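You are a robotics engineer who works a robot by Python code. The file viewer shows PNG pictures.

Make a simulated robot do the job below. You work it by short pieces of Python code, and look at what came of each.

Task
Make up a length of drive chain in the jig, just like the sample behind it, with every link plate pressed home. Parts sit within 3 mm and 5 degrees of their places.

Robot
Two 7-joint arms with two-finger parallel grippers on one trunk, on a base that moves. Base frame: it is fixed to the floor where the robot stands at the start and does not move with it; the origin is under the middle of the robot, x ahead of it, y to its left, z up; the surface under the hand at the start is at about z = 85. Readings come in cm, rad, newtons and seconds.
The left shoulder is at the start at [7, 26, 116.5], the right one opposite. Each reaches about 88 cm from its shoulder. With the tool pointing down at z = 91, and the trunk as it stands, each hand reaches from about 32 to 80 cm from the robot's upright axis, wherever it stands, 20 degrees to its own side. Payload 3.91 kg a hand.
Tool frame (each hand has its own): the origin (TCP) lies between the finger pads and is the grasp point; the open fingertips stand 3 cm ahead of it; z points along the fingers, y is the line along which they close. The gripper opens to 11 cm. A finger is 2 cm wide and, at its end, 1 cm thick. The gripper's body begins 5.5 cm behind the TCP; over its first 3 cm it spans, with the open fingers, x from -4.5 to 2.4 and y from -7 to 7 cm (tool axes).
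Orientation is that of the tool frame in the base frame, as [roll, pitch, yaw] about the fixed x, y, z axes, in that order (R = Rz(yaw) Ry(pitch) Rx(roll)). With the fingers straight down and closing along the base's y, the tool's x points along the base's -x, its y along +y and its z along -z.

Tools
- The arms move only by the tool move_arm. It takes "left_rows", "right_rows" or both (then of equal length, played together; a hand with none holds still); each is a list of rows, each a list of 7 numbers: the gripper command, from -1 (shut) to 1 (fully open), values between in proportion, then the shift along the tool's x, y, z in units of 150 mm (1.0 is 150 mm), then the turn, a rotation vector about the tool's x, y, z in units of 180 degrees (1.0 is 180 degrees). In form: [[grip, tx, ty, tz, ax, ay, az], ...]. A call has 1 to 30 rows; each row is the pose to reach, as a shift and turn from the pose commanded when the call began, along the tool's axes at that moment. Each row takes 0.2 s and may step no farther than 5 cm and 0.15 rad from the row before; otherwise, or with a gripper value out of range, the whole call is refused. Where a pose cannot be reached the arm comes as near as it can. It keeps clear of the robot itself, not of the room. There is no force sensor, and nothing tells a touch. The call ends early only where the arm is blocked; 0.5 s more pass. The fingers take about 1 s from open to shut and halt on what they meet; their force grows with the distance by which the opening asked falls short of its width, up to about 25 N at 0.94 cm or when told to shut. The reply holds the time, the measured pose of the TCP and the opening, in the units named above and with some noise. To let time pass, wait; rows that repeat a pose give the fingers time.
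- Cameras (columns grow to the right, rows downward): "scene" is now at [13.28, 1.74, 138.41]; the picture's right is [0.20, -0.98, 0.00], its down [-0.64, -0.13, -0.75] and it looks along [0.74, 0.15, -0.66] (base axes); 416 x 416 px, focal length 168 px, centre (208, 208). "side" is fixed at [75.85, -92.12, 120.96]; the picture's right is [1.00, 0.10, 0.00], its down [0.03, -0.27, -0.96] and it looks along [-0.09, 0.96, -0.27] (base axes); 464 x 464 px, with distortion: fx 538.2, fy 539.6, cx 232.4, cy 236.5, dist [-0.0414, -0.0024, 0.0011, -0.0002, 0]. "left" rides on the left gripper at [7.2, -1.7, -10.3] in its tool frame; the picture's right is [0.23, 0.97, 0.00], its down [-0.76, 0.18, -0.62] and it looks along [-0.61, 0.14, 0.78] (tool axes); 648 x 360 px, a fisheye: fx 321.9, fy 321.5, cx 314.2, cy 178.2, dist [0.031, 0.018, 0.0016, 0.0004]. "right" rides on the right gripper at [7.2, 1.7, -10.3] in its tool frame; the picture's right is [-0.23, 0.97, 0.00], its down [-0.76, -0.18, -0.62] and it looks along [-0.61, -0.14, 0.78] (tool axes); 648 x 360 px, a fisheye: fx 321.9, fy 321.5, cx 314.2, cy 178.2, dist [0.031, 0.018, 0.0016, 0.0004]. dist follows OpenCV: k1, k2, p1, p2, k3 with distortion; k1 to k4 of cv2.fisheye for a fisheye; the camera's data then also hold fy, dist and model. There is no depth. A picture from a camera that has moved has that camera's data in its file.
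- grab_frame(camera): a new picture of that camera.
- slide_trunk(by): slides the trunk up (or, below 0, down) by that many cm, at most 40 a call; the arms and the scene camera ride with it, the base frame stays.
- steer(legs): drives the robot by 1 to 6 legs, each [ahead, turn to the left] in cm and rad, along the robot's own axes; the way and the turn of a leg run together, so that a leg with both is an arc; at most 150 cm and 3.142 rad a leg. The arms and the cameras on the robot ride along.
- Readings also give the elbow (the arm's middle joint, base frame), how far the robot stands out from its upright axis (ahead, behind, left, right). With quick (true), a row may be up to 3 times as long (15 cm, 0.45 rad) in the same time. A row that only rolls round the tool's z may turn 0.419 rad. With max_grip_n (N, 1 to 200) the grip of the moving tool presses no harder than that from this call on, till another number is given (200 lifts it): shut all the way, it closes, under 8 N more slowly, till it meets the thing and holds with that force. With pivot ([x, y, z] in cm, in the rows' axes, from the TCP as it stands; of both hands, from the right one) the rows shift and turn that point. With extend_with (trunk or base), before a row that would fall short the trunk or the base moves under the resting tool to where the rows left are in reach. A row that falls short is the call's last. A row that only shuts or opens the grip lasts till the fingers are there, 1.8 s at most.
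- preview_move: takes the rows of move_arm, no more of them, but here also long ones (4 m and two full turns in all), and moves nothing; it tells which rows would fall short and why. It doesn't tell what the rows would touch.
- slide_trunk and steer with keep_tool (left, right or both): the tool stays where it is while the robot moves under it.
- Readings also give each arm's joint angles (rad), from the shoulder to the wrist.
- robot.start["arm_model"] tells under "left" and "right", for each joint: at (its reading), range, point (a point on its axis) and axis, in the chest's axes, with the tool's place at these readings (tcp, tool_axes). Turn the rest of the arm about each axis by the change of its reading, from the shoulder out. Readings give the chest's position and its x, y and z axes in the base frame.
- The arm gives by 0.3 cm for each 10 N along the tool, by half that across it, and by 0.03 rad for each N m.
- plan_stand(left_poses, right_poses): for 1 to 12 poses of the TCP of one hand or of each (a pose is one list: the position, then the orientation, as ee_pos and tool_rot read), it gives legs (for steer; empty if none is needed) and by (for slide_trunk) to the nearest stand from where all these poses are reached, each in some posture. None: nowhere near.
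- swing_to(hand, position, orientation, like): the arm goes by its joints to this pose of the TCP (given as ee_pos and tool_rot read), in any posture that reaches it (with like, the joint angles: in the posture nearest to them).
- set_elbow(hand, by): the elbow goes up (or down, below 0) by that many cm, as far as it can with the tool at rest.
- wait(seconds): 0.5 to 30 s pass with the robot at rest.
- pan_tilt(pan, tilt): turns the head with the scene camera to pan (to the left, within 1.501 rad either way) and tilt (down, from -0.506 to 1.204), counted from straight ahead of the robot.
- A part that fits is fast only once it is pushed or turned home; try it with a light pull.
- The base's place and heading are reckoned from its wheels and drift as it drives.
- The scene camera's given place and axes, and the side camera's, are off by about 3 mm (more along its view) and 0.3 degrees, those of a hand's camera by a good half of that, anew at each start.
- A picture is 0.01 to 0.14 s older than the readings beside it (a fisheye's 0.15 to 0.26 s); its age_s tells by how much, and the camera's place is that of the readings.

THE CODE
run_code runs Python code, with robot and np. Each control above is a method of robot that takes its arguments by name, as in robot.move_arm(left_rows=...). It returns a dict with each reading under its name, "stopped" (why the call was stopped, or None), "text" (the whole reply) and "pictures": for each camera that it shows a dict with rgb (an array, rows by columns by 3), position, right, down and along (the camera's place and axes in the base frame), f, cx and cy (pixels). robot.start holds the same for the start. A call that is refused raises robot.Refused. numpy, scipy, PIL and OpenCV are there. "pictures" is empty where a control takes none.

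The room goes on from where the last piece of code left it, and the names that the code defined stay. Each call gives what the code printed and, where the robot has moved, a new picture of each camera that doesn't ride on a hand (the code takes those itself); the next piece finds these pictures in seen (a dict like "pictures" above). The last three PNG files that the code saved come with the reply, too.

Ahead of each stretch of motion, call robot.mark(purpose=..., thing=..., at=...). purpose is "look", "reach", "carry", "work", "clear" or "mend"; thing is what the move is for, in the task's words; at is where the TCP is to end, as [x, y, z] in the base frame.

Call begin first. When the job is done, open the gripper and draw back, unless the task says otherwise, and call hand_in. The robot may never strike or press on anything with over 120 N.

Request:
begin()

```text
The code runs in /workdir/runs/start0.
t: 0.0
left_ee_pos: [49.37, 39.67, 110.32]
left_tool_rot: [3.141, -0.001, -3.141]
left_grip_width: 10.99
left_joint angles: [-0.545, 2.515, 0.496, 1.805, -1.075, 0.672, 2.48]
left_elbow: [25.42, 46.96, 142.16]
right_ee_pos: [52.44, -5.94, 109.62]
right_tool_rot: [-3.139, 0.001, 3.141]
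right_grip_width: 11.01
right_joint angles: [2.454, -0.044, -2.414, 1.641, -0.628, 0.827, -3.011]
right_elbow: [32.64, -22.14, 144.13]
trunk travel left (down, up): [-67.5, 26.5]
robot x, y, heading: [-0.18, -0.07, 0.001]
stands out: [57.1, 28.4, 55.3, 32.6]
chest position: [0.02, -0.05, 116.43]
chest axes: [[1.0, 0.0, -0.0002], [0.0, 1.0, -0.0002], [0.0002, 0.0002, 1.0]]
head pan, tilt: [0.206, 0.716]
at 0 s; pictures: scene, side
```

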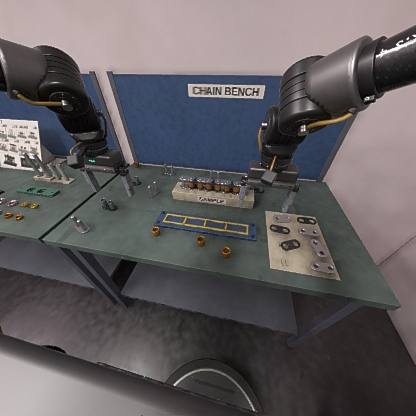

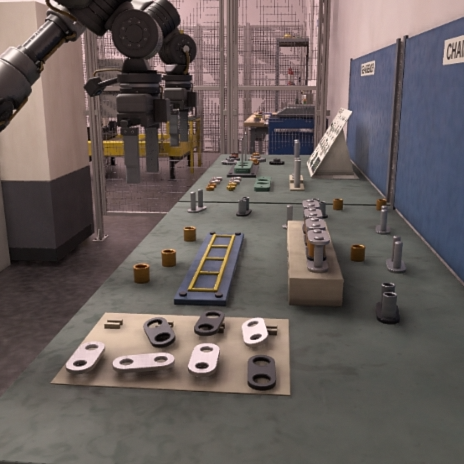

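```python
from PIL import Image
import cv2, json
def save(p,name,scale=1,box=None):
    im=Image.fromarray(p['rgb'] if isinstance(p,dict) else p)
    if box: im=im.crop(box)
    im=im.resize((int(im.width*scale),int(im.height*scale)),Image.LANCZOS)
    im.save(name)
print(robot.start.keys())
for k,v in robot.start.items():
    if k not in('pictures',): print(k,v)
L=robot.grab_frame(camera='left'); R=robot.grab_frame(camera='right')
print(L.keys()); print(L['text'])
L0=L['pictures']['left'];R0=R['pictures']['right']
print({k:v for k,v in L0.items() if k!='rgb'})
save(L0,'L0.png',2);save(R0,'R0.png',2)
S0=robot.start['pictures']['scene'];D0=robot.start['pictures']['side']
print({k:v for k,v in S0.items() if k!='rgb'})
print({k:v for k,v in D0.items() if k!='rgb'})
save(S0,'S0.png',4,(50,140,350,300))
```

```text
dict_keys(['stopped', 'text', 't', 'left_ee_pos', 'left_tool_rot', 'left_grip_width', 'left_joint angles', 'left_elbow', 'right_ee_pos', 'right_tool_rot', 'right_grip_width', 'right_joint angles', 'right_elbow', 'trunk travel left (down, up)', 'robot x, y, heading', 'stands out', 'chest position', 'chest axes', 'head pan, tilt', 'pictures', 'arm_model'])
stopped None
text t: 0.0
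left_ee_pos: [49.37, 39.67, 110.32]
left_tool_rot: [3.141, -0.001, -3.141]
left_grip_width: 10.99
left_joint angles: [-0.545, 2.515, 0.496, 1.805, -1.075, 0.672, 2.48]
left_elbow: [25.42, 46.96, 142.16]
right_ee_pos: [52.44, -5.94, 109.62]
right_tool_rot: [-3.139, 0.001, 3.141]
right_grip_width: 11.01
right_joint angles: [2.454, -0.044, -2.414, 1.641, -0.628, 0.827, -3.011]
right_elbow: [32.64, -22.14, 144.13]
trunk travel left (down, up): [-67.5, 26.5]
robot x, y, heading: [-0.18, -0.07, 0.001]
stands out: [57.1, 28.4, 55.3, 32.6]
chest position: [0.02, -0.05, 116.43]
chest axes: [[1.0, 0.0, -0.0002], [0.0, 1.0, -0.0002], [0.0002, 0.0002, 1.0]]
head pan, tilt: [0.206, 0.716]
t 0.0
left_ee_pos [49.37, 39.67, 110.32]
left_tool_rot [3.141, -0.001, -3.141]
left_grip_width 10.99
left_joint angles [-0.545, 2.515, 0.496, 1.805, -1.075, 0.672, 2.48]
left_elbow [25.42, 46.96, 142.16]
right_ee_pos [52.44, -5.94, 109.62]
right_tool_rot [-3.139, 0.001, 3.141]
right_grip_width 11.01
right_joint angles [2.454, -0.044, -2.414, 1.641, -0.628, 0.827, -3.011]
right_elbow [32.64, -22.14, 144.13]
trunk travel left (down, up) [-67.5, 26.5]
robot x, y, heading [-0.18, -0.07, 0.001]
stands out [57.1, 28.4, 55.3, 32.6]
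chest position [0.02, -0.05, 116.43]
chest axes [[1.0, 0.0, -0.0002], [0.0, 1.0, -0.0002], [0.0002, 0.0002, 1.0]]
head pan, tilt [0.206, 0.716]
arm_model {'left': {'at': [-0.54507, 2.5145, 0.49637, 1.80537, -1.0753, 0.67248, 2.47941], 'range': [[-1.15192, 2.96706], [-0.40143, 2.56563], [-2.56563, 2.56563], [0.03491, 2.51327], [-1.46608, 1.46608], [-2.00713, 2.00713], [-3.00197, 3.00197]], 'point': [[6.98, 18.76, 0.01], [6.98, 26.0, 0.01], [11.74, 32.66, 7.87], [25.64, 47.0, 25.55], [45.53, 36.63, 18.85], [49.34, 39.6, 12.79], [49.34, 39.6, 7.29]], 'axis': [[0.0, -1.0, -0.0002], [0.8552, 0.0001, -0.5183], [-0.4197, -0.5867, -0.6926], [0.1398, 0.7121, -0.688], [-0.6167, -0.481, -0.6232], [-0.6151, 0.7885, 0.0], [-0.0003, -0.0002, 1.0]], 'slides': [False, False, False, False, False, False, False], 'tcp': [49.35, 39.6, -6.21], 'tool_axes': [[-1.0, -0.0004, -0.0003], [-0.0004, 1.0, 0.0002], [0.0003, 0.0002, -1.0]]}, 'right': {'at': [2.45411, -0.04328, -2.41309, 1.64009, -0.62832, 0.82711, -3.00999], 'range': [[-1.15192, 2.96706], [-0.40143, 2.56563], [-2.56563, 2.56563], [0.03491, 2.51327], [-1.46608, 1.46608], [-2.00713, 2.00713], [-3.00197, 3.00197]], 'point': [[6.98, -18.8, 0.01], [6.98, -26.03, 0.0], [14.18, -25.54, 8.77], [32.7, -22.34, 27.69], [46.69, -6.73, 17.26], [52.35, -5.98, 12.01], [52.35, -5.98, 6.51]], 'axis': [[0.0, -1.0, -0.0002], [0.773, 0.0001, -0.6345], [0.6339, 0.0432, 0.7722], [-0.5351, 0.7454, 0.3976], [0.671, 0.0891, 0.7361], [-0.1312, 0.9914, -0.0004], [0.0002, -0.0004, -1.0]], 'slides': [False, False, False, False, False, False, False], 'tcp': [52.35, -5.99, -6.99], 'tool_axes': [[-1.0, 0.0001, -0.0002], [0.0001, 1.0, -0.0004], [0.0002, -0.0004, -1.0]]}}
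dict_keys(['stopped', 'text', 'taken', 'pictures'])
taken
{'position': array([ 42.04,  37.79, 120.48]), 'right': array([-2.284e-01,  9.736e-01, -2.000e-04]), 'down': array([0.7614, 0.1787, 0.6231]), 'along': array([ 0.6067,  0.1423, -0.7821]), 'f': 321.9, 'cx': 314.2, 'cy': 178.2, 'fy': 321.5, 'dist': array([0.031 , 0.018 , 0.0016, 0.0004]), 'model': 'fisheye', 'age_s': 0.215}
{'position': array([ 13.28,   1.74, 138.41]), 'right': array([ 2.042e-01, -9.789e-01,  1.000e-04]), 'down': array([-0.6428, -0.1342, -0.7542]), 'along': array([ 0.7384,  0.1539, -0.6566]), 'f': 167.5, 'cx': 208.0, 'cy': 208.0, 'age_s': 0.045}
{'position': array([ 75.85, -92.12, 120.96]), 'right': array([0.9952, 0.098 , 0.    ]), 'down': array([ 0.0263, -0.2676, -0.9632]), 'along': array([-0.0944,  0.9585, -0.2689]), 'f': 538.2, 'cx': 232.4, 'cy': 236.5, 'fy': 539.6, 'dist': array([-0.0414, -0.0024,  0.0011, -0.0002,  0.    ]), 'model': 'radial', 'age_s': 0.075}
at 0 s; pictures: L0.png, R0.png, S0.png
```

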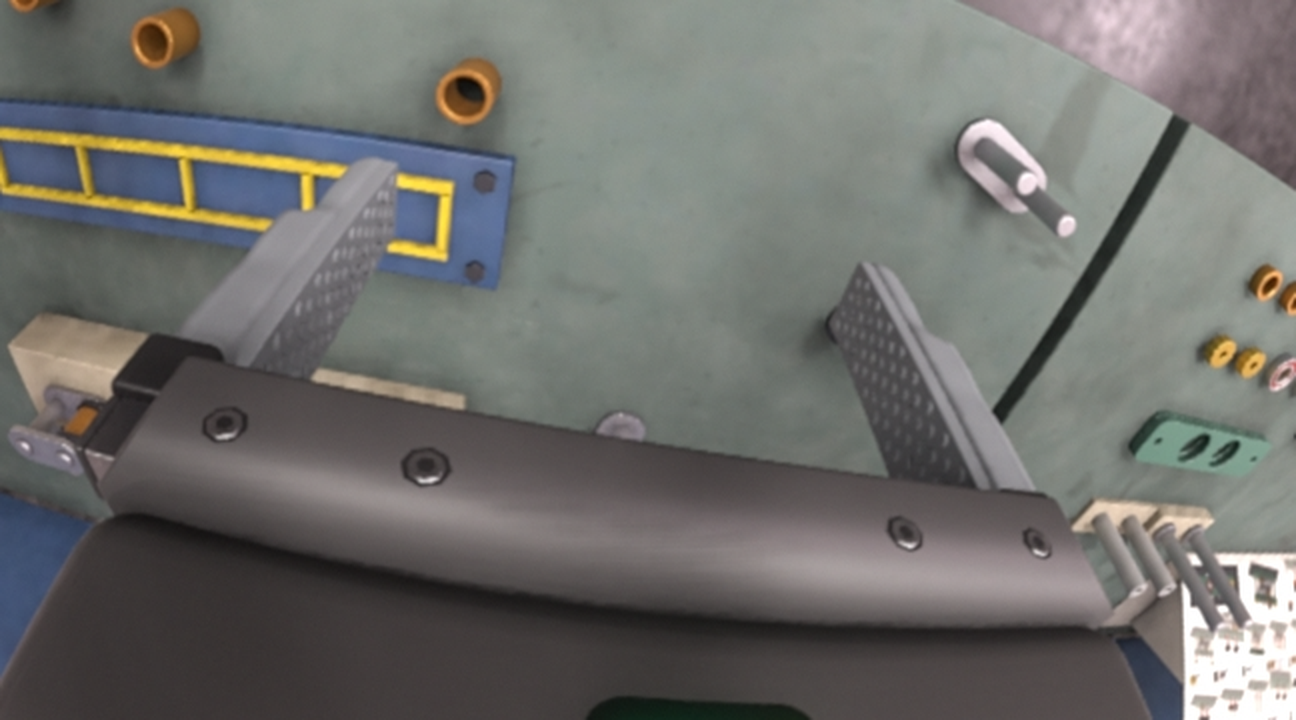

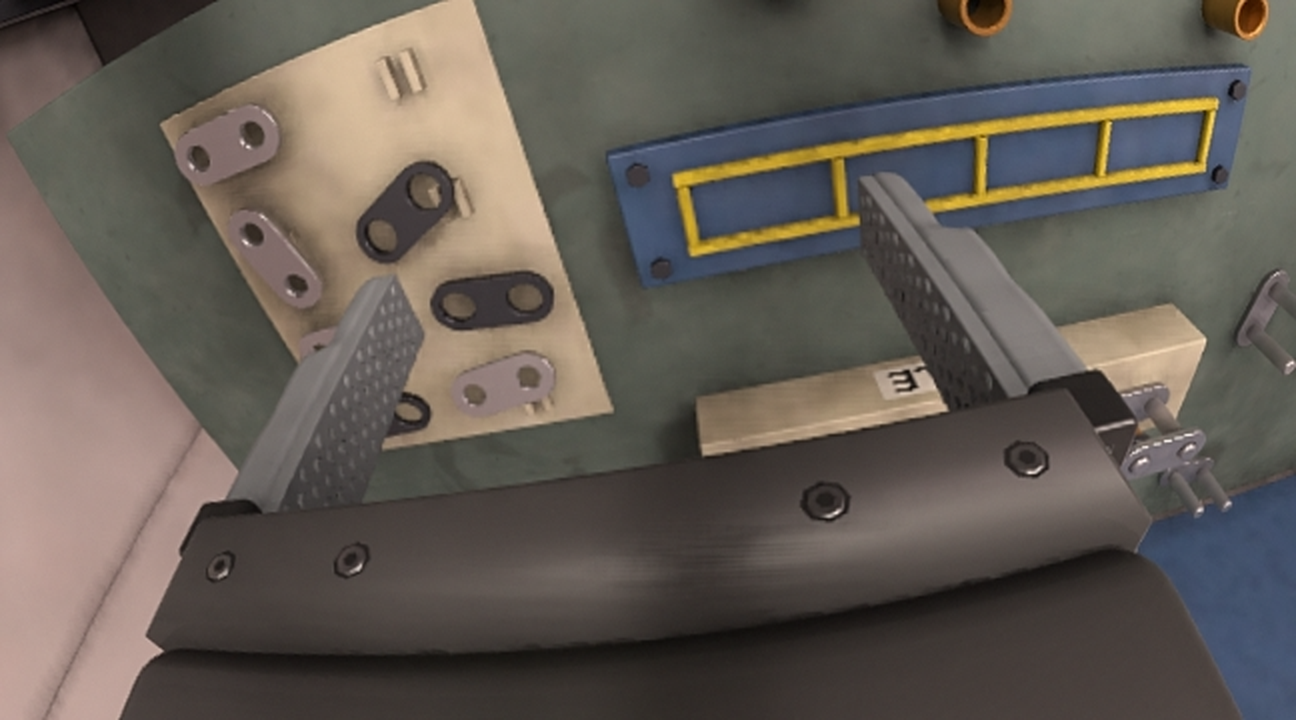

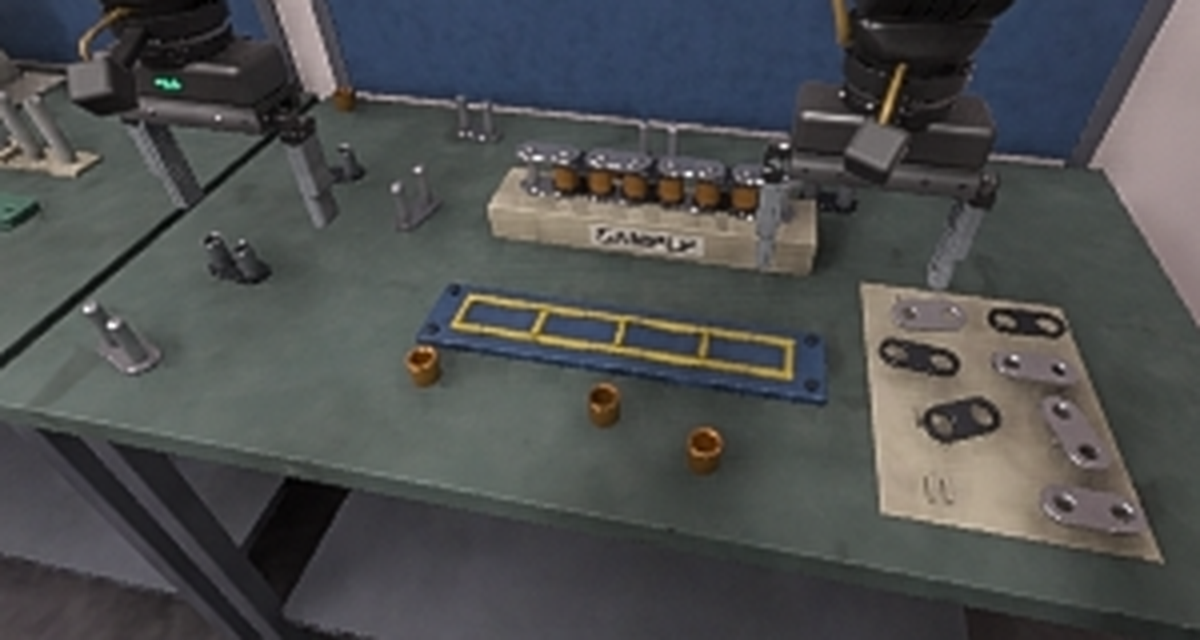

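```python
save(D0,'D0.png',4,(130,170,430,340))
save(D0,'D1.png',5,(40,290,310,410))
save(S0,'S1.png',9,(150,150,280,220))
```

```text
at 0 s; pictures: D0.png, D1.png, S1.png
```

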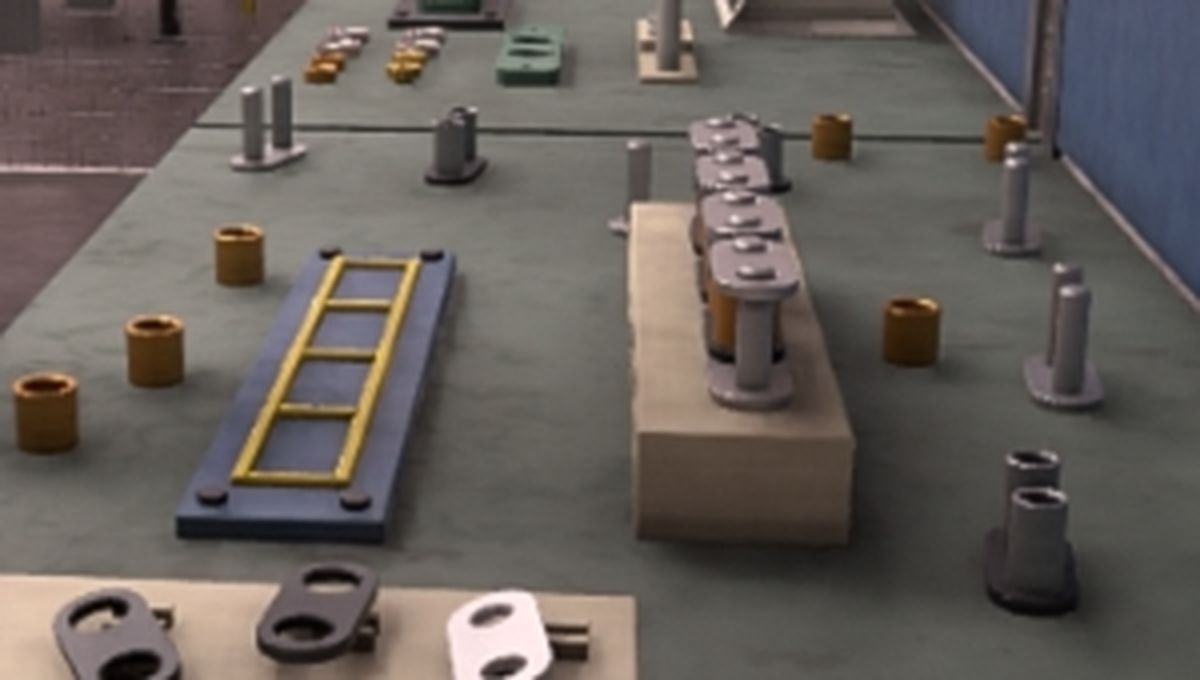

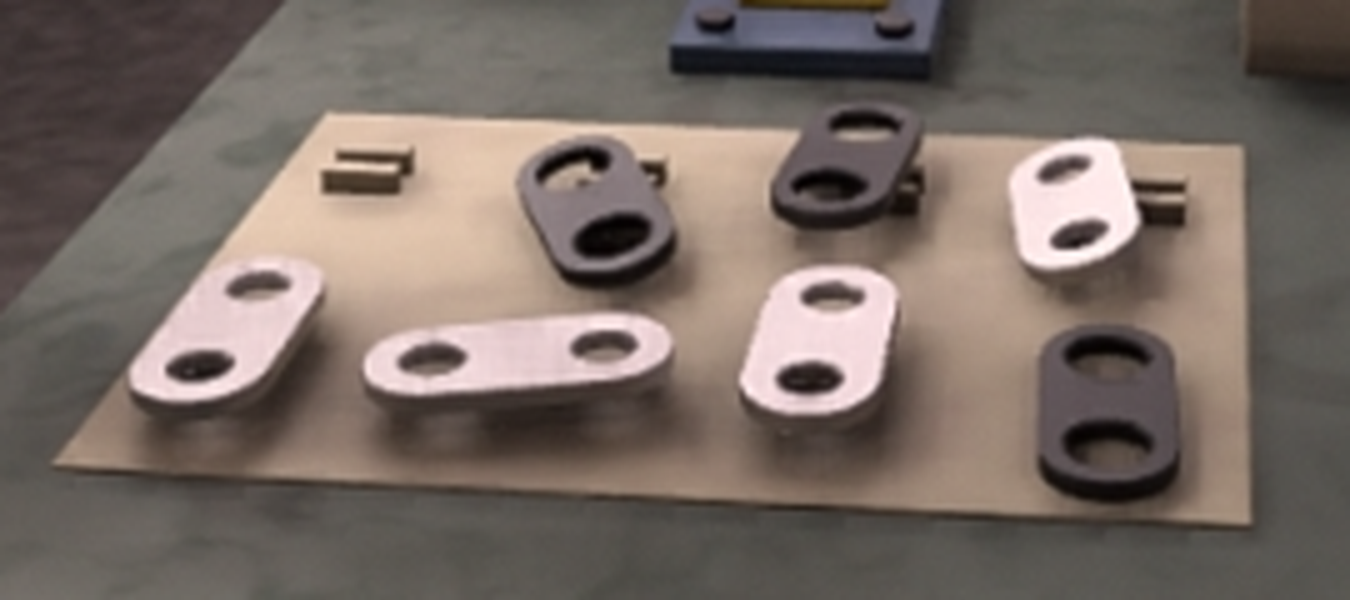

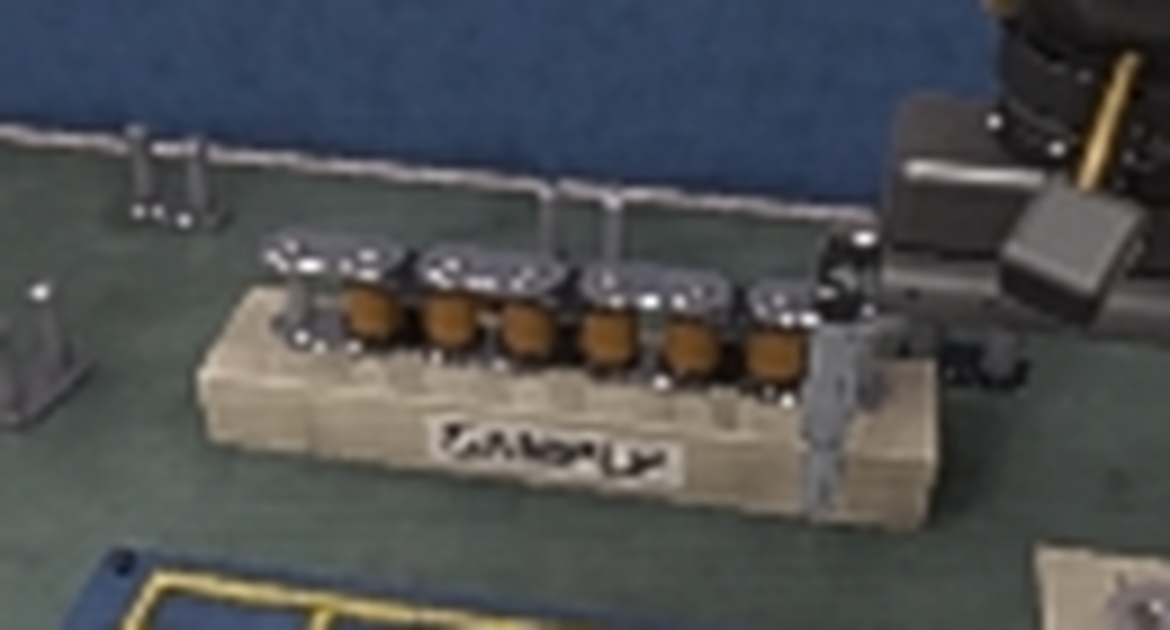

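```python
from scipy.spatial.transform import Rotation as Rot
from scipy.optimize import least_squares
np.set_printoptions(precision=3,suppress=True,linewidth=150)
def camR(c):
    M=np.array([c['right'],c['down'],c['along']],float)
    u,s,vt=np.linalg.svd(M); return u@vt
def proj(c,P):
    P=np.atleast_2d(np.array(P,float)); q=(P-c['position'])@camR(c).T
    fx=c['f'];fy=c.get('fy',fx); m=c.get('model')
    if m=='fisheye':
        r=np.hypot(q[:,0],q[:,1])+1e-12; th=np.arctan2(r,q[:,2]); k=c['dist']
        td=th*(1+k[0]*th**2+k[1]*th**4+k[2]*th**6+k[3]*th**8)
        x=q[:,0]/r*td;y=q[:,1]/r*td
    else:
        x=q[:,0]/q[:,2];y=q[:,1]/q[:,2]
        if m:
            k1,k2,p1,p2,k3=c['dist'];r2=x*x+y*y;g=1+k1*r2+k2*r2**2+k3*r2**3
            x,y=x*g+2*p1*x*y+p2*(r2+2*x*x),y*g+p1*(r2+2*y*y)+2*p2*x*y
    return np.stack([fx*x+c['cx'],fy*y+c['cy']],1)
def ray(c,uv):
    uv=np.atleast_2d(np.array(uv,float));fx=c['f'];fy=c.get('fy',fx); m=c.get('model')
    x=(uv[:,0]-c['cx'])/fx;y=(uv[:,1]-c['cy'])/fy
    if m=='fisheye':
        td=np.hypot(x,y)+1e-12;th=td.copy();k=c['dist']
        for i in range(20): th=td/(1+k[0]*th**2+k[1]*th**4+k[2]*th**6+k[3]*th**8)
        q=np.stack([x/td*np.sin(th),y/td*np.sin(th),np.cos(th)],1)
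    else:
        if m:
            k1,k2,p1,p2,k3=c['dist'];x0,y0=x.copy(),y.copy()
            for i in range(20):
                r2=x*x+y*y;g=1+k1*r2+k2*r2**2+k3*r2**3
                x,y=(x0-2*p1*x*y-p2*(r2+2*x*x))/g,(y0-p1*(r2+2*y*y)-2*p2*x*y)/g
        q=np.stack([x,y,np.ones_like(x)],1);q/=np.linalg.norm(q,axis=1)[:,None]
    return q@camR(c)
def onz(c,uv,z):
    d=ray(c,uv);t=(z-c['position'][2])/d[:,2];return np.squeeze(c['position']+d*t[:,None])
def tri(*obs):
    A=np.zeros((3,3));b=np.zeros(3)
    for c,uv in obs:
        d=ray(c,uv)[0];M=np.eye(3)-np.outer(d,d);A+=M;b+=M@c['position']
    P=np.linalg.solve(A,b)
    return P,[np.round(proj(c,P)[0]-uv,1) for c,uv in obs]
def avg(cam,n=6):
    ps=[robot.grab_frame(camera=cam)['pictures'][cam] for i in range(n)]
    c=dict(ps[-1]);c['rgb']=np.mean([p['rgb'].astype(float) for p in ps],0).round().astype(np.uint8)
    for k in('position','right','down','along'): c[k]=np.mean([p[k] for p in ps],0)
    c['spread']=np.std([p['position'] for p in ps],0)
    return c
S0=avg('scene',10);D0=avg('side',10);L0=avg('left',10);R0=avg('right',10)
print(L0['spread'],R0['spread'],L0['position'],R0['position'])
def px(u,v,s,box=(0,0)): return np.array([(u+.5)/s-.5+box[0],(v+.5)/s-.5+box[1]])
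s=lambda u,v:(S0,px(u,v,4,(50,140)));d=lambda u,v:(D0,px(u,v,4,(130,170)));l=lambda u,v:(L0,px(u,v,2));r=lambda u,v:(R0,px(u,v,2))
print('bolt front right',tri(s(812,385),d(211,495),r(638,174)))
print('bolt back right',tri(s(809,341),d(355,498),r(660,268)))
print('bolt front left',tri(s(433,329),d(330,252),r(1236,90),l(484,181)))
print('bolt back left',tri(s(455,290),d(432,255),r(1220,175),l(475,271)))
print('roller1 top',tri(s(422,356),d(239,232),l(465,96)))
print('roller2 top',tri(s(603,391),d(155,323),l(153,43),r(1251,17)))
print('roller3 top',tri(s(706,437),d(45,382),r(982,15)))
print('pinA',tri(s(90,307),d(281,78),l(1066,225)),tri(s(113,324),d(251,89),l(1027,182)))
```

```text
[0. 0. 0.] [0. 0. 0.] [ 42.04  37.79 120.48] [ 45.24  -4.18 119.84]
bolt front right (array([58.71 , -6.783, 86.605]), [array([-0.1, -0. ]), array([-0.5,  0.2]), array([0.1, 0.7])])
bolt back right (array([64.898, -6.627, 86.566]), [array([ 0.4, -0.2]), array([-0.7,  0.6]), array([1.7, 0. ])])
bolt front left (array([58.238, 33.09 , 86.589]), [array([0.1, 0. ]), array([-1.3,  0.3]), array([-0.5, -1.1]), array([0.5, 4.3])])
bolt back left (array([64.472, 33.225, 86.566]), [array([0.1, 0.2]), array([-1.3,  0.2]), array([-0.9, -1. ]), array([0.6, 4.2])])
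roller1 top (array([52.919, 31.621, 88.136]), [array([-0.1,  0.5]), array([-1.4,  0.1]), array([-0.3,  4.8])])
roller2 top (array([50.795, 15.94 , 92.048]), [array([-9.7, -4.5]), array([ -3.8, -22.1]), array([1.2, 4.9]), array([-83.2, -12. ])])
roller3 top (array([49.549,  5.929, 89.588]), [array([-8.8, -4.4]), array([  6.6, -11.7]), array([-57.2, -20.6])])
pinA (array([50.088, 65.858, 90.99 ]), [array([0.1, 0.2]), array([-1.2,  0.5]), array([0., 4.])]) (array([48.542, 61.71 , 90.953]), [array([0.2, 0.2]), array([-1.1,  0.4]), array([0.3, 3.7])])
at 0 s; pictures: none, as the robot has not moved
```

```python
print('roller2 top',tri(s(603,391),d(155,323),l(153,43),r(982,13)))
print('roller1 top',tri(s(422,356),d(239,232),l(465,96),r(1251,17)))
print('roller3 top',tri(s(706,437),d(45,382),l(25,-10)),tri(s(706,437),d(45,382)))
def ortho(c,x0,x1,y0,y1,z,ppc=20,interp=cv2.INTER_CUBIC):
    xs=np.arange(x1,x0,-1/ppc);ys=np.arange(y1,y0,-1/ppc)
    X,Y=np.meshgrid(xs,ys,indexing='ij')
    uv=proj(c,np.stack([X.ravel(),Y.ravel(),np.full(X.size,z)],1)).astype(np.float32)
    return cv2.remap(c['rgb'],uv[:,0].reshape(X.shape),uv[:,1].reshape(X.shape),interp)
def grid(im,x1,y1,ppc,step=5):
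    im=im.copy();H,W=im.shape[:2]
    for x in np.arange(np.floor(x1/step)*step,x1-H/ppc,-step):
        v=int(round((x1-x)*ppc));cv2.line(im,(0,v),(14,v),(255,255,0),1);cv2.putText(im,'%g'%x,(16,v+4),0,.45,(255,255,0),1)
    for y in np.arange(np.floor(y1/step)*step,y1-W/ppc,-step):
        u=int(round((y1-y)*ppc));cv2.line(im,(u,0),(u,14),(255,255,0),1);cv2.putText(im,'%g'%y,(u-8,28),0,.45,(255,255,0),1)
    return im
save(grid(ortho(S0,40,105,-40,80,85.5,12),105,80,12),'o1.png')
save(grid(ortho(R0,40,80,-40,40,86.5,18),80,40,18),'o2.png')
save(D0,'D0.png',6,(260,185,420,335))
```

```text
roller2 top (array([52.073, 12.672, 88.187]), [array([0.3, 1. ]), array([-0.6,  0.1]), array([-0.9,  5.6]), array([ 2.1, -2.2])])
roller1 top (array([52.973, 31.633, 88.157]), [array([-0.1,  0.3]), array([-1.1,  0. ]), array([-0.3,  5.4]), array([-0.4, -1.4])])
roller3 top (array([48.902,  2.805, 88.194]), [array([-0.6,  0.9]), array([-0.5,  0.1]), array([-1.6,  3.5])]) (array([49.128,  2.612, 88.341]), [array([0.1, 0.3]), array([ 0.4, -0.3])])
at 0 s; pictures: o1.png, o2.png, D0.png
```

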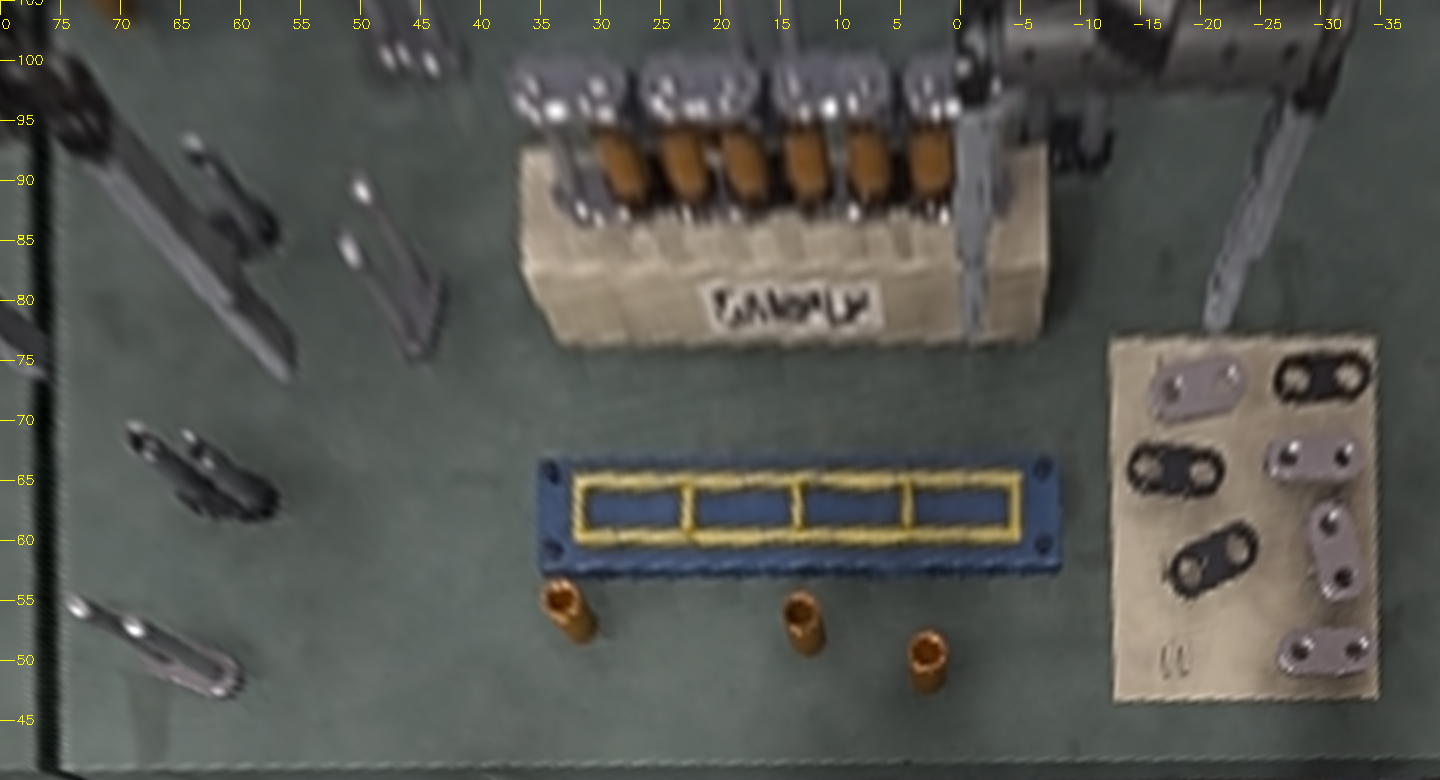

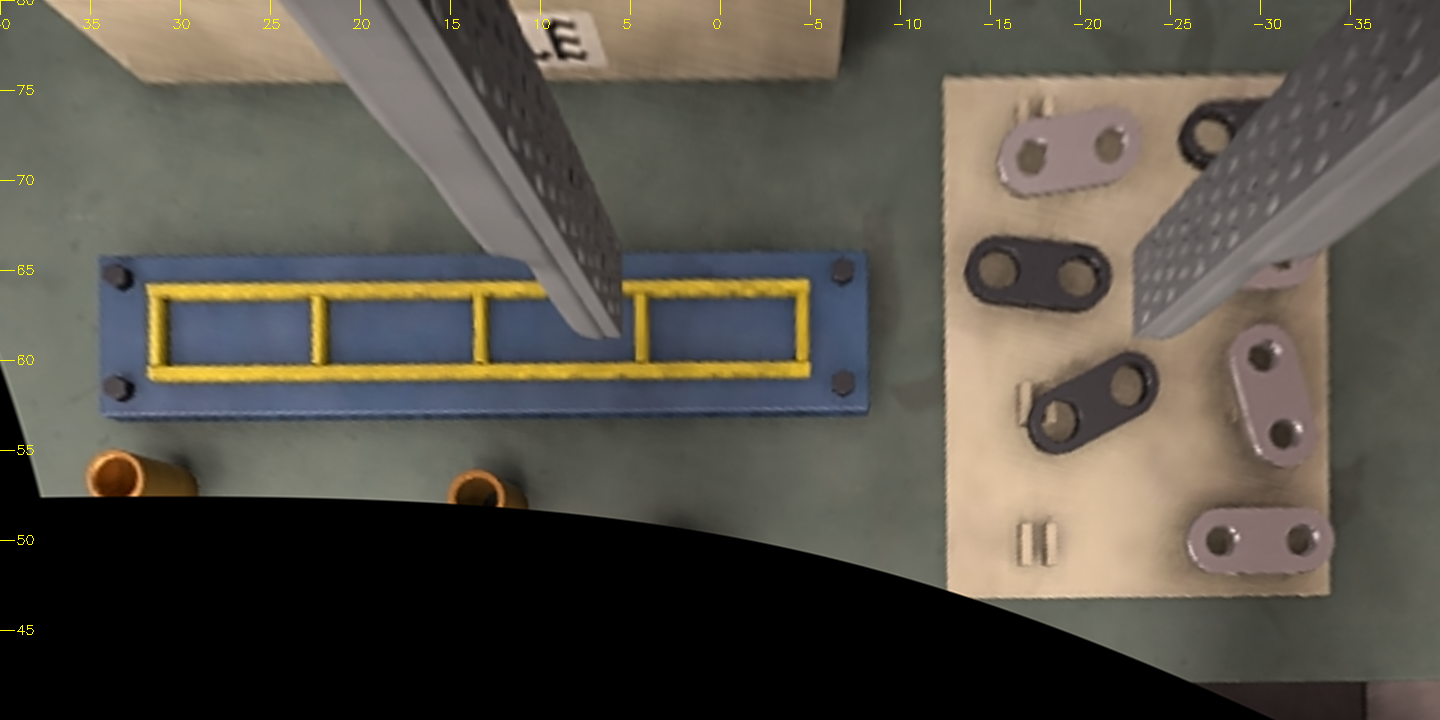

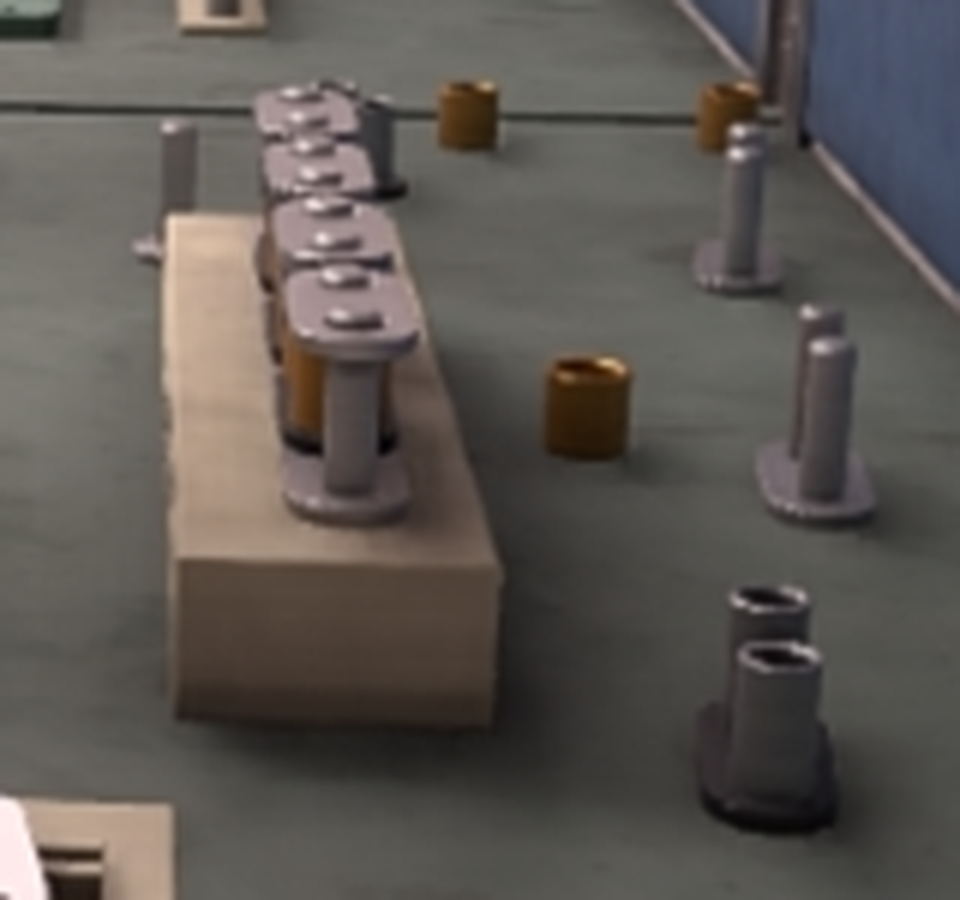

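```python
d6=lambda u,v:(D0,px(u,v,6,(260,185)));s9=lambda u,v:(S0,px(u,v,9,(150,150)))
print('far roller',tri(s(344,92),d6(729,88)), onz(*d6(729,88),88.2),onz(*d6(729,147),85.2))
print('roller 88,72',onz(*d6(468,87),88.2),onz(*d6(468,146),85.2))
print('roller behind',onz(*d6(589,369),88.2),onz(*d6(586,447),85.2))
print('C',tri(s9(137,132),d6(746,130)),tri(s9(196,143),d6(745,153)))
print('D',tri(s9(548,188),d6(821,311)),tri(s9(611,200),d6(833,345)))
print('B',tri(s(397,186),d6(178,125)),tri(s(420,170),d6(178,125)),onz(*s(397,186),91),onz(*s(420,170),91))
print('bush c',onz(*d6(770,598),89.7),onz(*d6(781,656),89.7))
print('bush a',tri(s(213,240),d(463,112)),tri(s(242,247),d(448,122)))
print('bush b',tri(s(345,148),d6(375,100)),onz(*d6(338,87),89.7),onz(*d6(375,100),89.7))
print('sample top pins',tri(s9(305,248),d6(303,93)),onz(*d6(354,316),95.5))
print('backboard', onz(*s(600,121),85.2),onz(*s(1000,157),85.2),onz(*s(400,98),85.2), onz(*d6(960,310),85.2),onz(*d6(815,145),85.2))
print('table corner',tri(s(862,284),d(635,597)),tri(s(880,512),(D0,px(328,113,5,(40,290)))))
for z in(0,10,20,30): print(z,onz(S0,(210,359),z),onz(S0,(210,317),z),onz(S0,(290,345),z),onz(S0,(125,307),z))
save(S0,'S0.png',3.5,(0,230,416,416))
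save(S0,'S1.png',8,(80,140,200,240))
```

```text
far roller (array([104.794,  69.81 ,  88.29 ]), [array([-0. , -0.1]), array([-0.1,  0.3])]) [104.987  70.686  88.2  ] [105.176  70.54   85.2  ]
roller 88,72 [91.858 69.518 88.2  ] [91.997 69.381 85.2  ]
roller behind [91.705 19.757 88.2  ] [91.821 20.06  85.2  ]
C (array([101.643,  47.44 ,  90.955]), [array([-0. , -0.2]), array([-0.2,  0.3])]) (array([100.831,  42.835,  90.983]), [array([-0. , -0.1]), array([-0.1,  0.3])])
D (array([99.319, 18.23 , 91.002]), [array([0. , 0.1]), array([ 0.1, -0.1])]) (array([98.89 , 14.046, 90.914]), [array([-0. , -0.1]), array([-0.1,  0.1])])
B (array([77.112, 45.715, 91.014]), [array([-0. , -0.2]), array([-0.2,  0.3])]) (array([77.507, 42.292, 92.545]), [array([0.2, 1.6]), array([ 1.6, -2.8])]) [77.002 45.653 91.   ] [81.09  44.449 91.   ]
bush c [93.194 -7.149 89.7  ] [ 92.716 -11.488  89.7  ]
bush a (array([64.352, 63.335, 89.273]), [array([-0. , -0.1]), array([-0.1,  0.2])]) (array([63.628, 58.86 , 89.466]), [array([-0., -0.]), array([-0. ,  0.1])])
bush b (array([86.447, 58.728, 89.592]), [array([-0. , -0.2]), array([-0.2,  0.3])]) [84.893 61.46  89.7  ] [86.477 58.587 89.7  ]
sample top pins (array([81.53 , 28.322, 95.973]), [array([-0. , -0.5]), array([-0.5,  0.9])]) [81.992 -0.359 95.5  ]
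backboard [109.225  27.35   85.2  ] [110.687 -34.54   85.2  ] [110.12   63.194  85.2  ] [109.642  40.213  85.2  ] [109.636  71.481  85.2  ]
table corner (array([ 76.907, -12.723,  85.258]), [array([-0. , -0.2]), array([-0.5,  0.6])]) (array([ 46.957, -12.844,  85.221]), [array([-0.1, -0.2]), array([-0.3,  0.2])])
0 [29.988  3.943  0.   ] [52.183  8.365  0.   ] [ 47.255 -45.547   0.   ] [45.578 72.008  0.   ]
10 [28.781  3.784 10.   ] [49.373  7.886 10.   ] [ 44.801 -42.13   10.   ] [43.245 66.931 10.   ]
20 [27.574  3.625 20.   ] [46.562  7.407 20.   ] [ 42.346 -38.714  20.   ] [40.911 61.854 20.   ]
30 [26.367  3.466 30.   ] [43.751  6.929 30.   ] [ 39.891 -35.297  30.   ] [38.578 56.778 30.   ]
at 0 s; pictures: S0.png, S1.png
```

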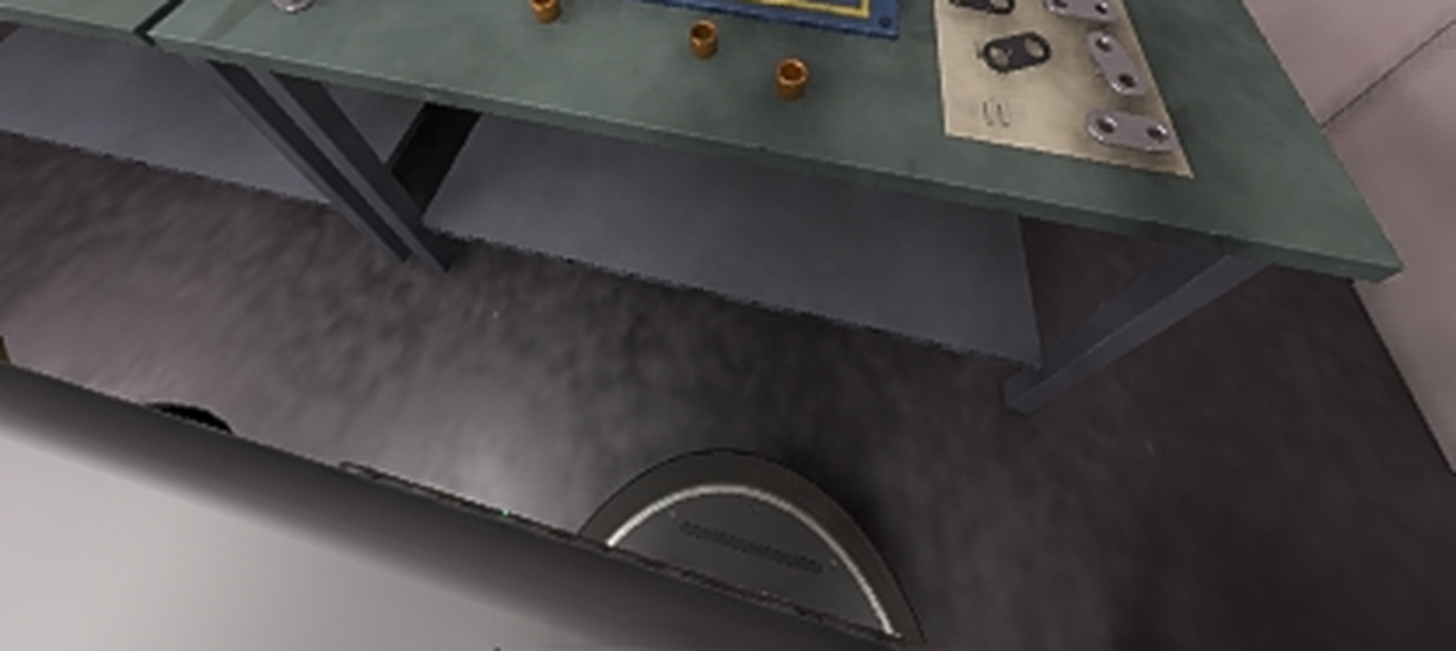

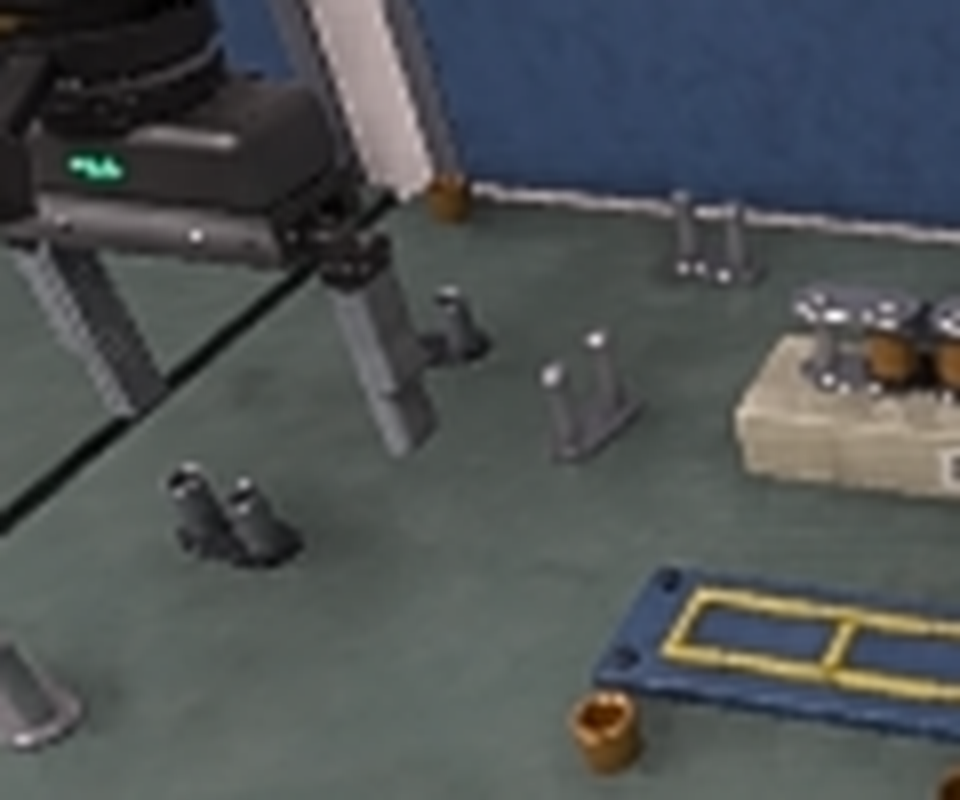

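```python
def RT(rd,h): return np.array(rd[h+'_ee_pos'],float),Rot.from_euler('xyz',rd[h+'_tool_rot']).as_matrix()
st=robot.start
for h,c in(('left',L0),('right',R0)):
    p,R=RT(st,h);print(h,R.T@(c['position']-p),camR(c)@R)
def view(c,box,sc,lines=(),pts=(),gain=1):
    x0,y0,x1,y1=[int(round(b)) for b in box]
    M=np.array([[sc,0,-x0*sc+(sc-1)/2],[0,sc,-y0*sc+(sc-1)/2]],float)
    im=cv2.warpAffine(c['rgb'],M,(int((x1-x0)*sc),int((y1-y0)*sc)),flags=cv2.INTER_CUBIC)
    if gain!=1: im=(255*(im/255.)**(1/gain)).astype(np.uint8)
    T=lambda uv:np.round((uv@M[:,:2].T+M[:,2])*16).astype(np.int32)
    for Ln in lines: cv2.polylines(im,[T(proj(c,Ln))],False,(255,0,0),1,cv2.LINE_AA,4)
    for P in pts:
        for q in T(proj(c,P)): cv2.circle(im,tuple(int(a) for a in q),24,(0,255,0),-1,cv2.LINE_AA,4)
    return im
ims=[]
for h,c in(('left',L0),('right',R0)):
    p,R=RT(st,h);row=[]
    for sg in(-1,1):
        Ls=[np.array([[1,5.5*sg,-2],[1,5.5*sg,3],[-1,5.5*sg,3],[-1,5.5*sg,-2]])@R.T+p,np.array([[1,5.5*sg,3],[1,6.5*sg,3],[1,6.5*sg,1]])@R.T+p]
        u,v=proj(c,np.array([0,5.5*sg,2])@R.T+p)[0]
        row.append(view(c,(int(u)-45,int(v)-40,int(u)+45,int(v)+40),7,Ls))
    ims.append(np.hstack(row))
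save(np.vstack(ims),'f.png')
```

```text
left [  7.341  -1.87  -10.154] [[ 0.228  0.974  0.001]
 [-0.761  0.179 -0.624]
 [-0.608  0.141  0.782]]
right [  7.191   1.729 -10.232] [[-0.226  0.974 -0.003]
 [-0.762 -0.179 -0.622]
 [-0.606 -0.139  0.783]]
at 0 s; pictures: f.png
```

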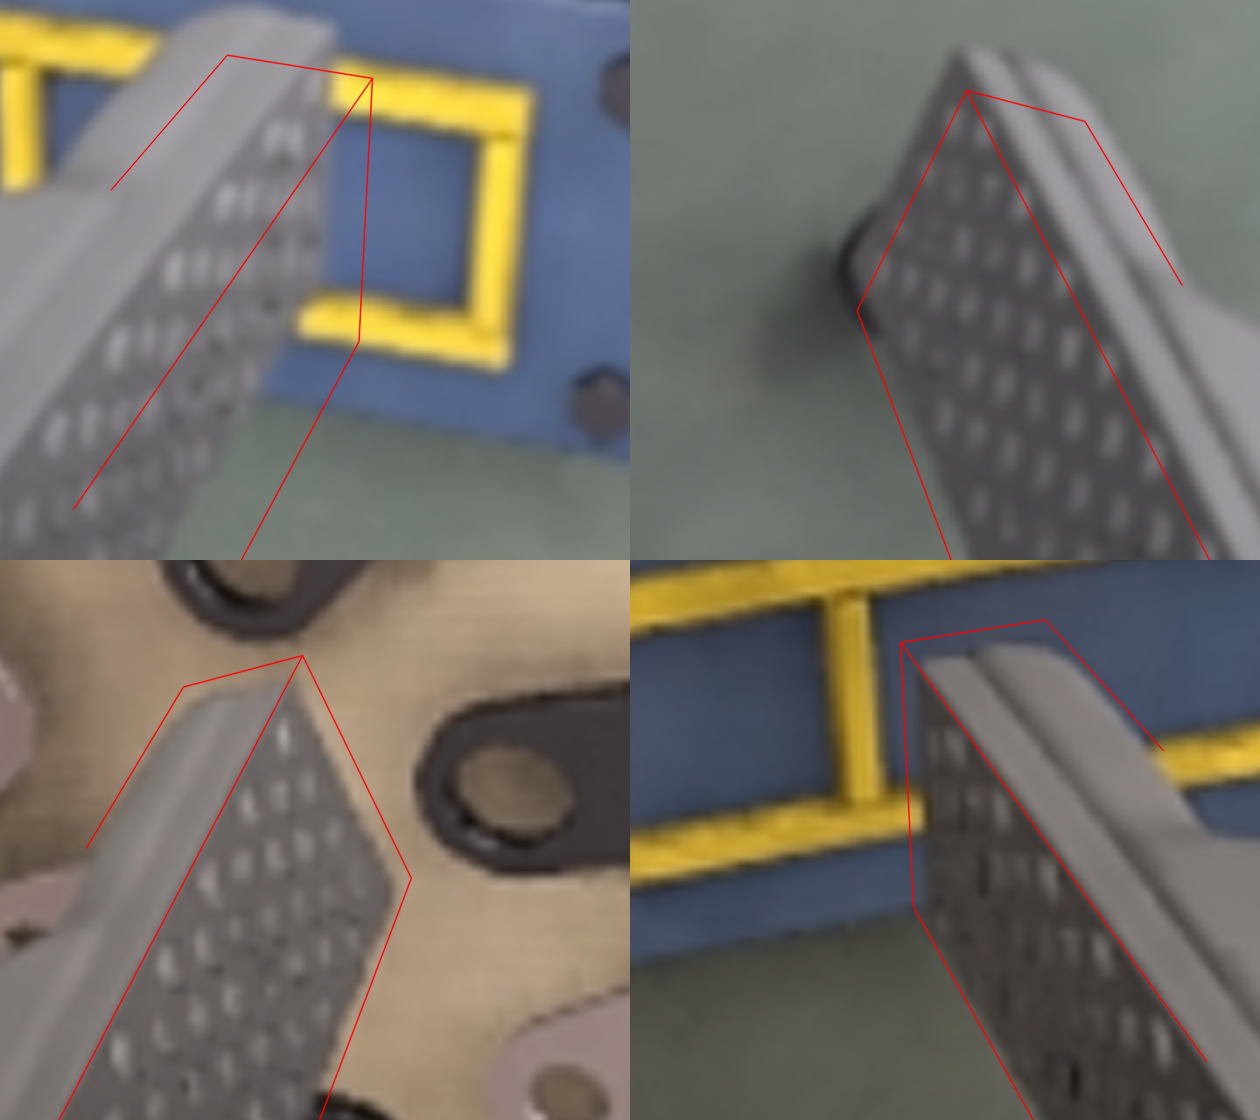

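```python
AM=robot.start['arm_model']
def rodr(a,t):
    K=np.array([[0,-a[2],a[1]],[a[2],0,-a[0]],[-a[1],a[0],0]]);return np.eye(3)+np.sin(t)*K+(1-np.cos(t))*K@K
MOD={}
for h in AM:
    m=AM[h];ax=np.array(m['axis']);ax/=np.linalg.norm(ax,axis=1)[:,None]
    u,_,vt=np.linalg.svd(np.array(m['tool_axes']).T)
    MOD[h]=dict(at=np.array(m['at']),ax=ax,pt=np.array(m['point']),tcp=np.array(m['tcp']),R=u@vt,rng=np.array(m['range']))
def fk(h,q,full=False):
    m=MOD[h];R=np.eye(3);t=np.zeros(3);A=[];P=[]
    for i in range(7):
        A.append(R@m['ax'][i]);P.append(R@m['pt'][i]+t)
        Ri=rodr(m['ax'][i],q[i]-m['at'][i]);t=R@(m['pt'][i]-Ri@m['pt'][i])+t;R=R@Ri
    p=R@m['tcp']+t;Rt=R@m['R']
    return (p,Rt,np.array(A),np.array(P)) if full else (p,Rt)
def ik(h,p,R,q0,it=80,mar=0.06):
    q=np.array(q0,float);lo=MOD[h]['rng'][:,0]+mar;hi=MOD[h]['rng'][:,1]-mar
    for k in range(it):
        pp,RR,A,P=fk(h,q,True)
        e=np.r_[(p-pp)/30,Rot.from_matrix(R@RR.T).as_rotvec()]
        if np.linalg.norm(e)<3e-4:break
        J=np.vstack([np.cross(A,pp-P).T/30,A.T]);free=np.ones(7,bool)
        for _ in range(3):
            Jf=J*free;dq=Jf.T@np.linalg.solve(Jf@Jf.T+(2e-3)*np.eye(6),e)
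            bad=((q<=lo)&(dq<0))|((q>=hi)&(dq>0))
            if not bad.any():break
            free&=~bad
        n=np.abs(dq).max()
        if n>.3:dq*=.3/n
        q=np.clip(q+dq,lo,hi)
    return q,np.linalg.norm(e[:3])*30+np.linalg.norm(e[3:])*30
def Rz(a): return rodr([0,0,1],np.radians(a))
def TO(yaw,tilt=0):
    # yaw: azimuth (deg) of the tool's x (the camera's side); tilt>0 leans the fingers toward that side
    return Rz(yaw)@rodr([0,1,0],-np.radians(tilt))@np.diag([1.,-1,-1])
def tochest(stand,p,R):
    x,y,hd,z=stand;B=Rz(hd);return B.T@(np.array(p,float)-[x,y,z]),B.T@R
print(TO(180),TO(0,30))
for h in MOD:
    p,R,A,P=fk(h,MOD[h]['at'],True);print(h,np.linalg.norm(P[3]-P[1]),np.linalg.norm(P[5]-P[3]))
    q=MOD[h]['at'].copy()
    for e in(0.035,0.1,0.2,0.4,0.6):
        q[3]=e;p,R,A,P=fk(h,q,True);print(e,np.linalg.norm(P[5]-P[1]))
def eul(R): return [float(a) for a in Rot.from_matrix(R).as_euler('xyz')]
def pose(p,R): return [float(a) for a in p]+eul(R)
for t in (0,20,30,40):
    print(t,robot.plan_stand(left_poses=[pose([103.5,70.3,89],TO(0,t))])['text'])
```

```text
[[-1.  0.  0.]
 [ 0.  1.  0.]
 [ 0.  0. -1.]] [[ 0.866  0.     0.5  ]
 [ 0.    -1.     0.   ]
 [ 0.5    0.    -0.866]]
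left 37.96692244572899 27.91536494477549
0.035 65.18651936455991
0.1 65.31832232379807
0.2 65.39158765492064
0.4 65.06697240675379
0.6 64.11791552924755
right 37.97197124195688 29.993907714734338
0.035 67.58110184999956
0.1 67.70943562760161
0.2 67.76995739017491
0.4 67.39308562713737
0.6 66.35638557863167
0 legs: None
by: None
20 legs: [[0.0, 1.326], [61.85, 0.0], [0.0, -2.374]]
by: -10.0
30 legs: [[0.0, 1.293], [54.6, 0.0], [0.0, -2.34]]
by: 0.0
40 legs: [[0.0, 1.25], [47.43, 0.0], [0.0, -2.297]]
by: 0.0
at 0 s; pictures: scene, side
```

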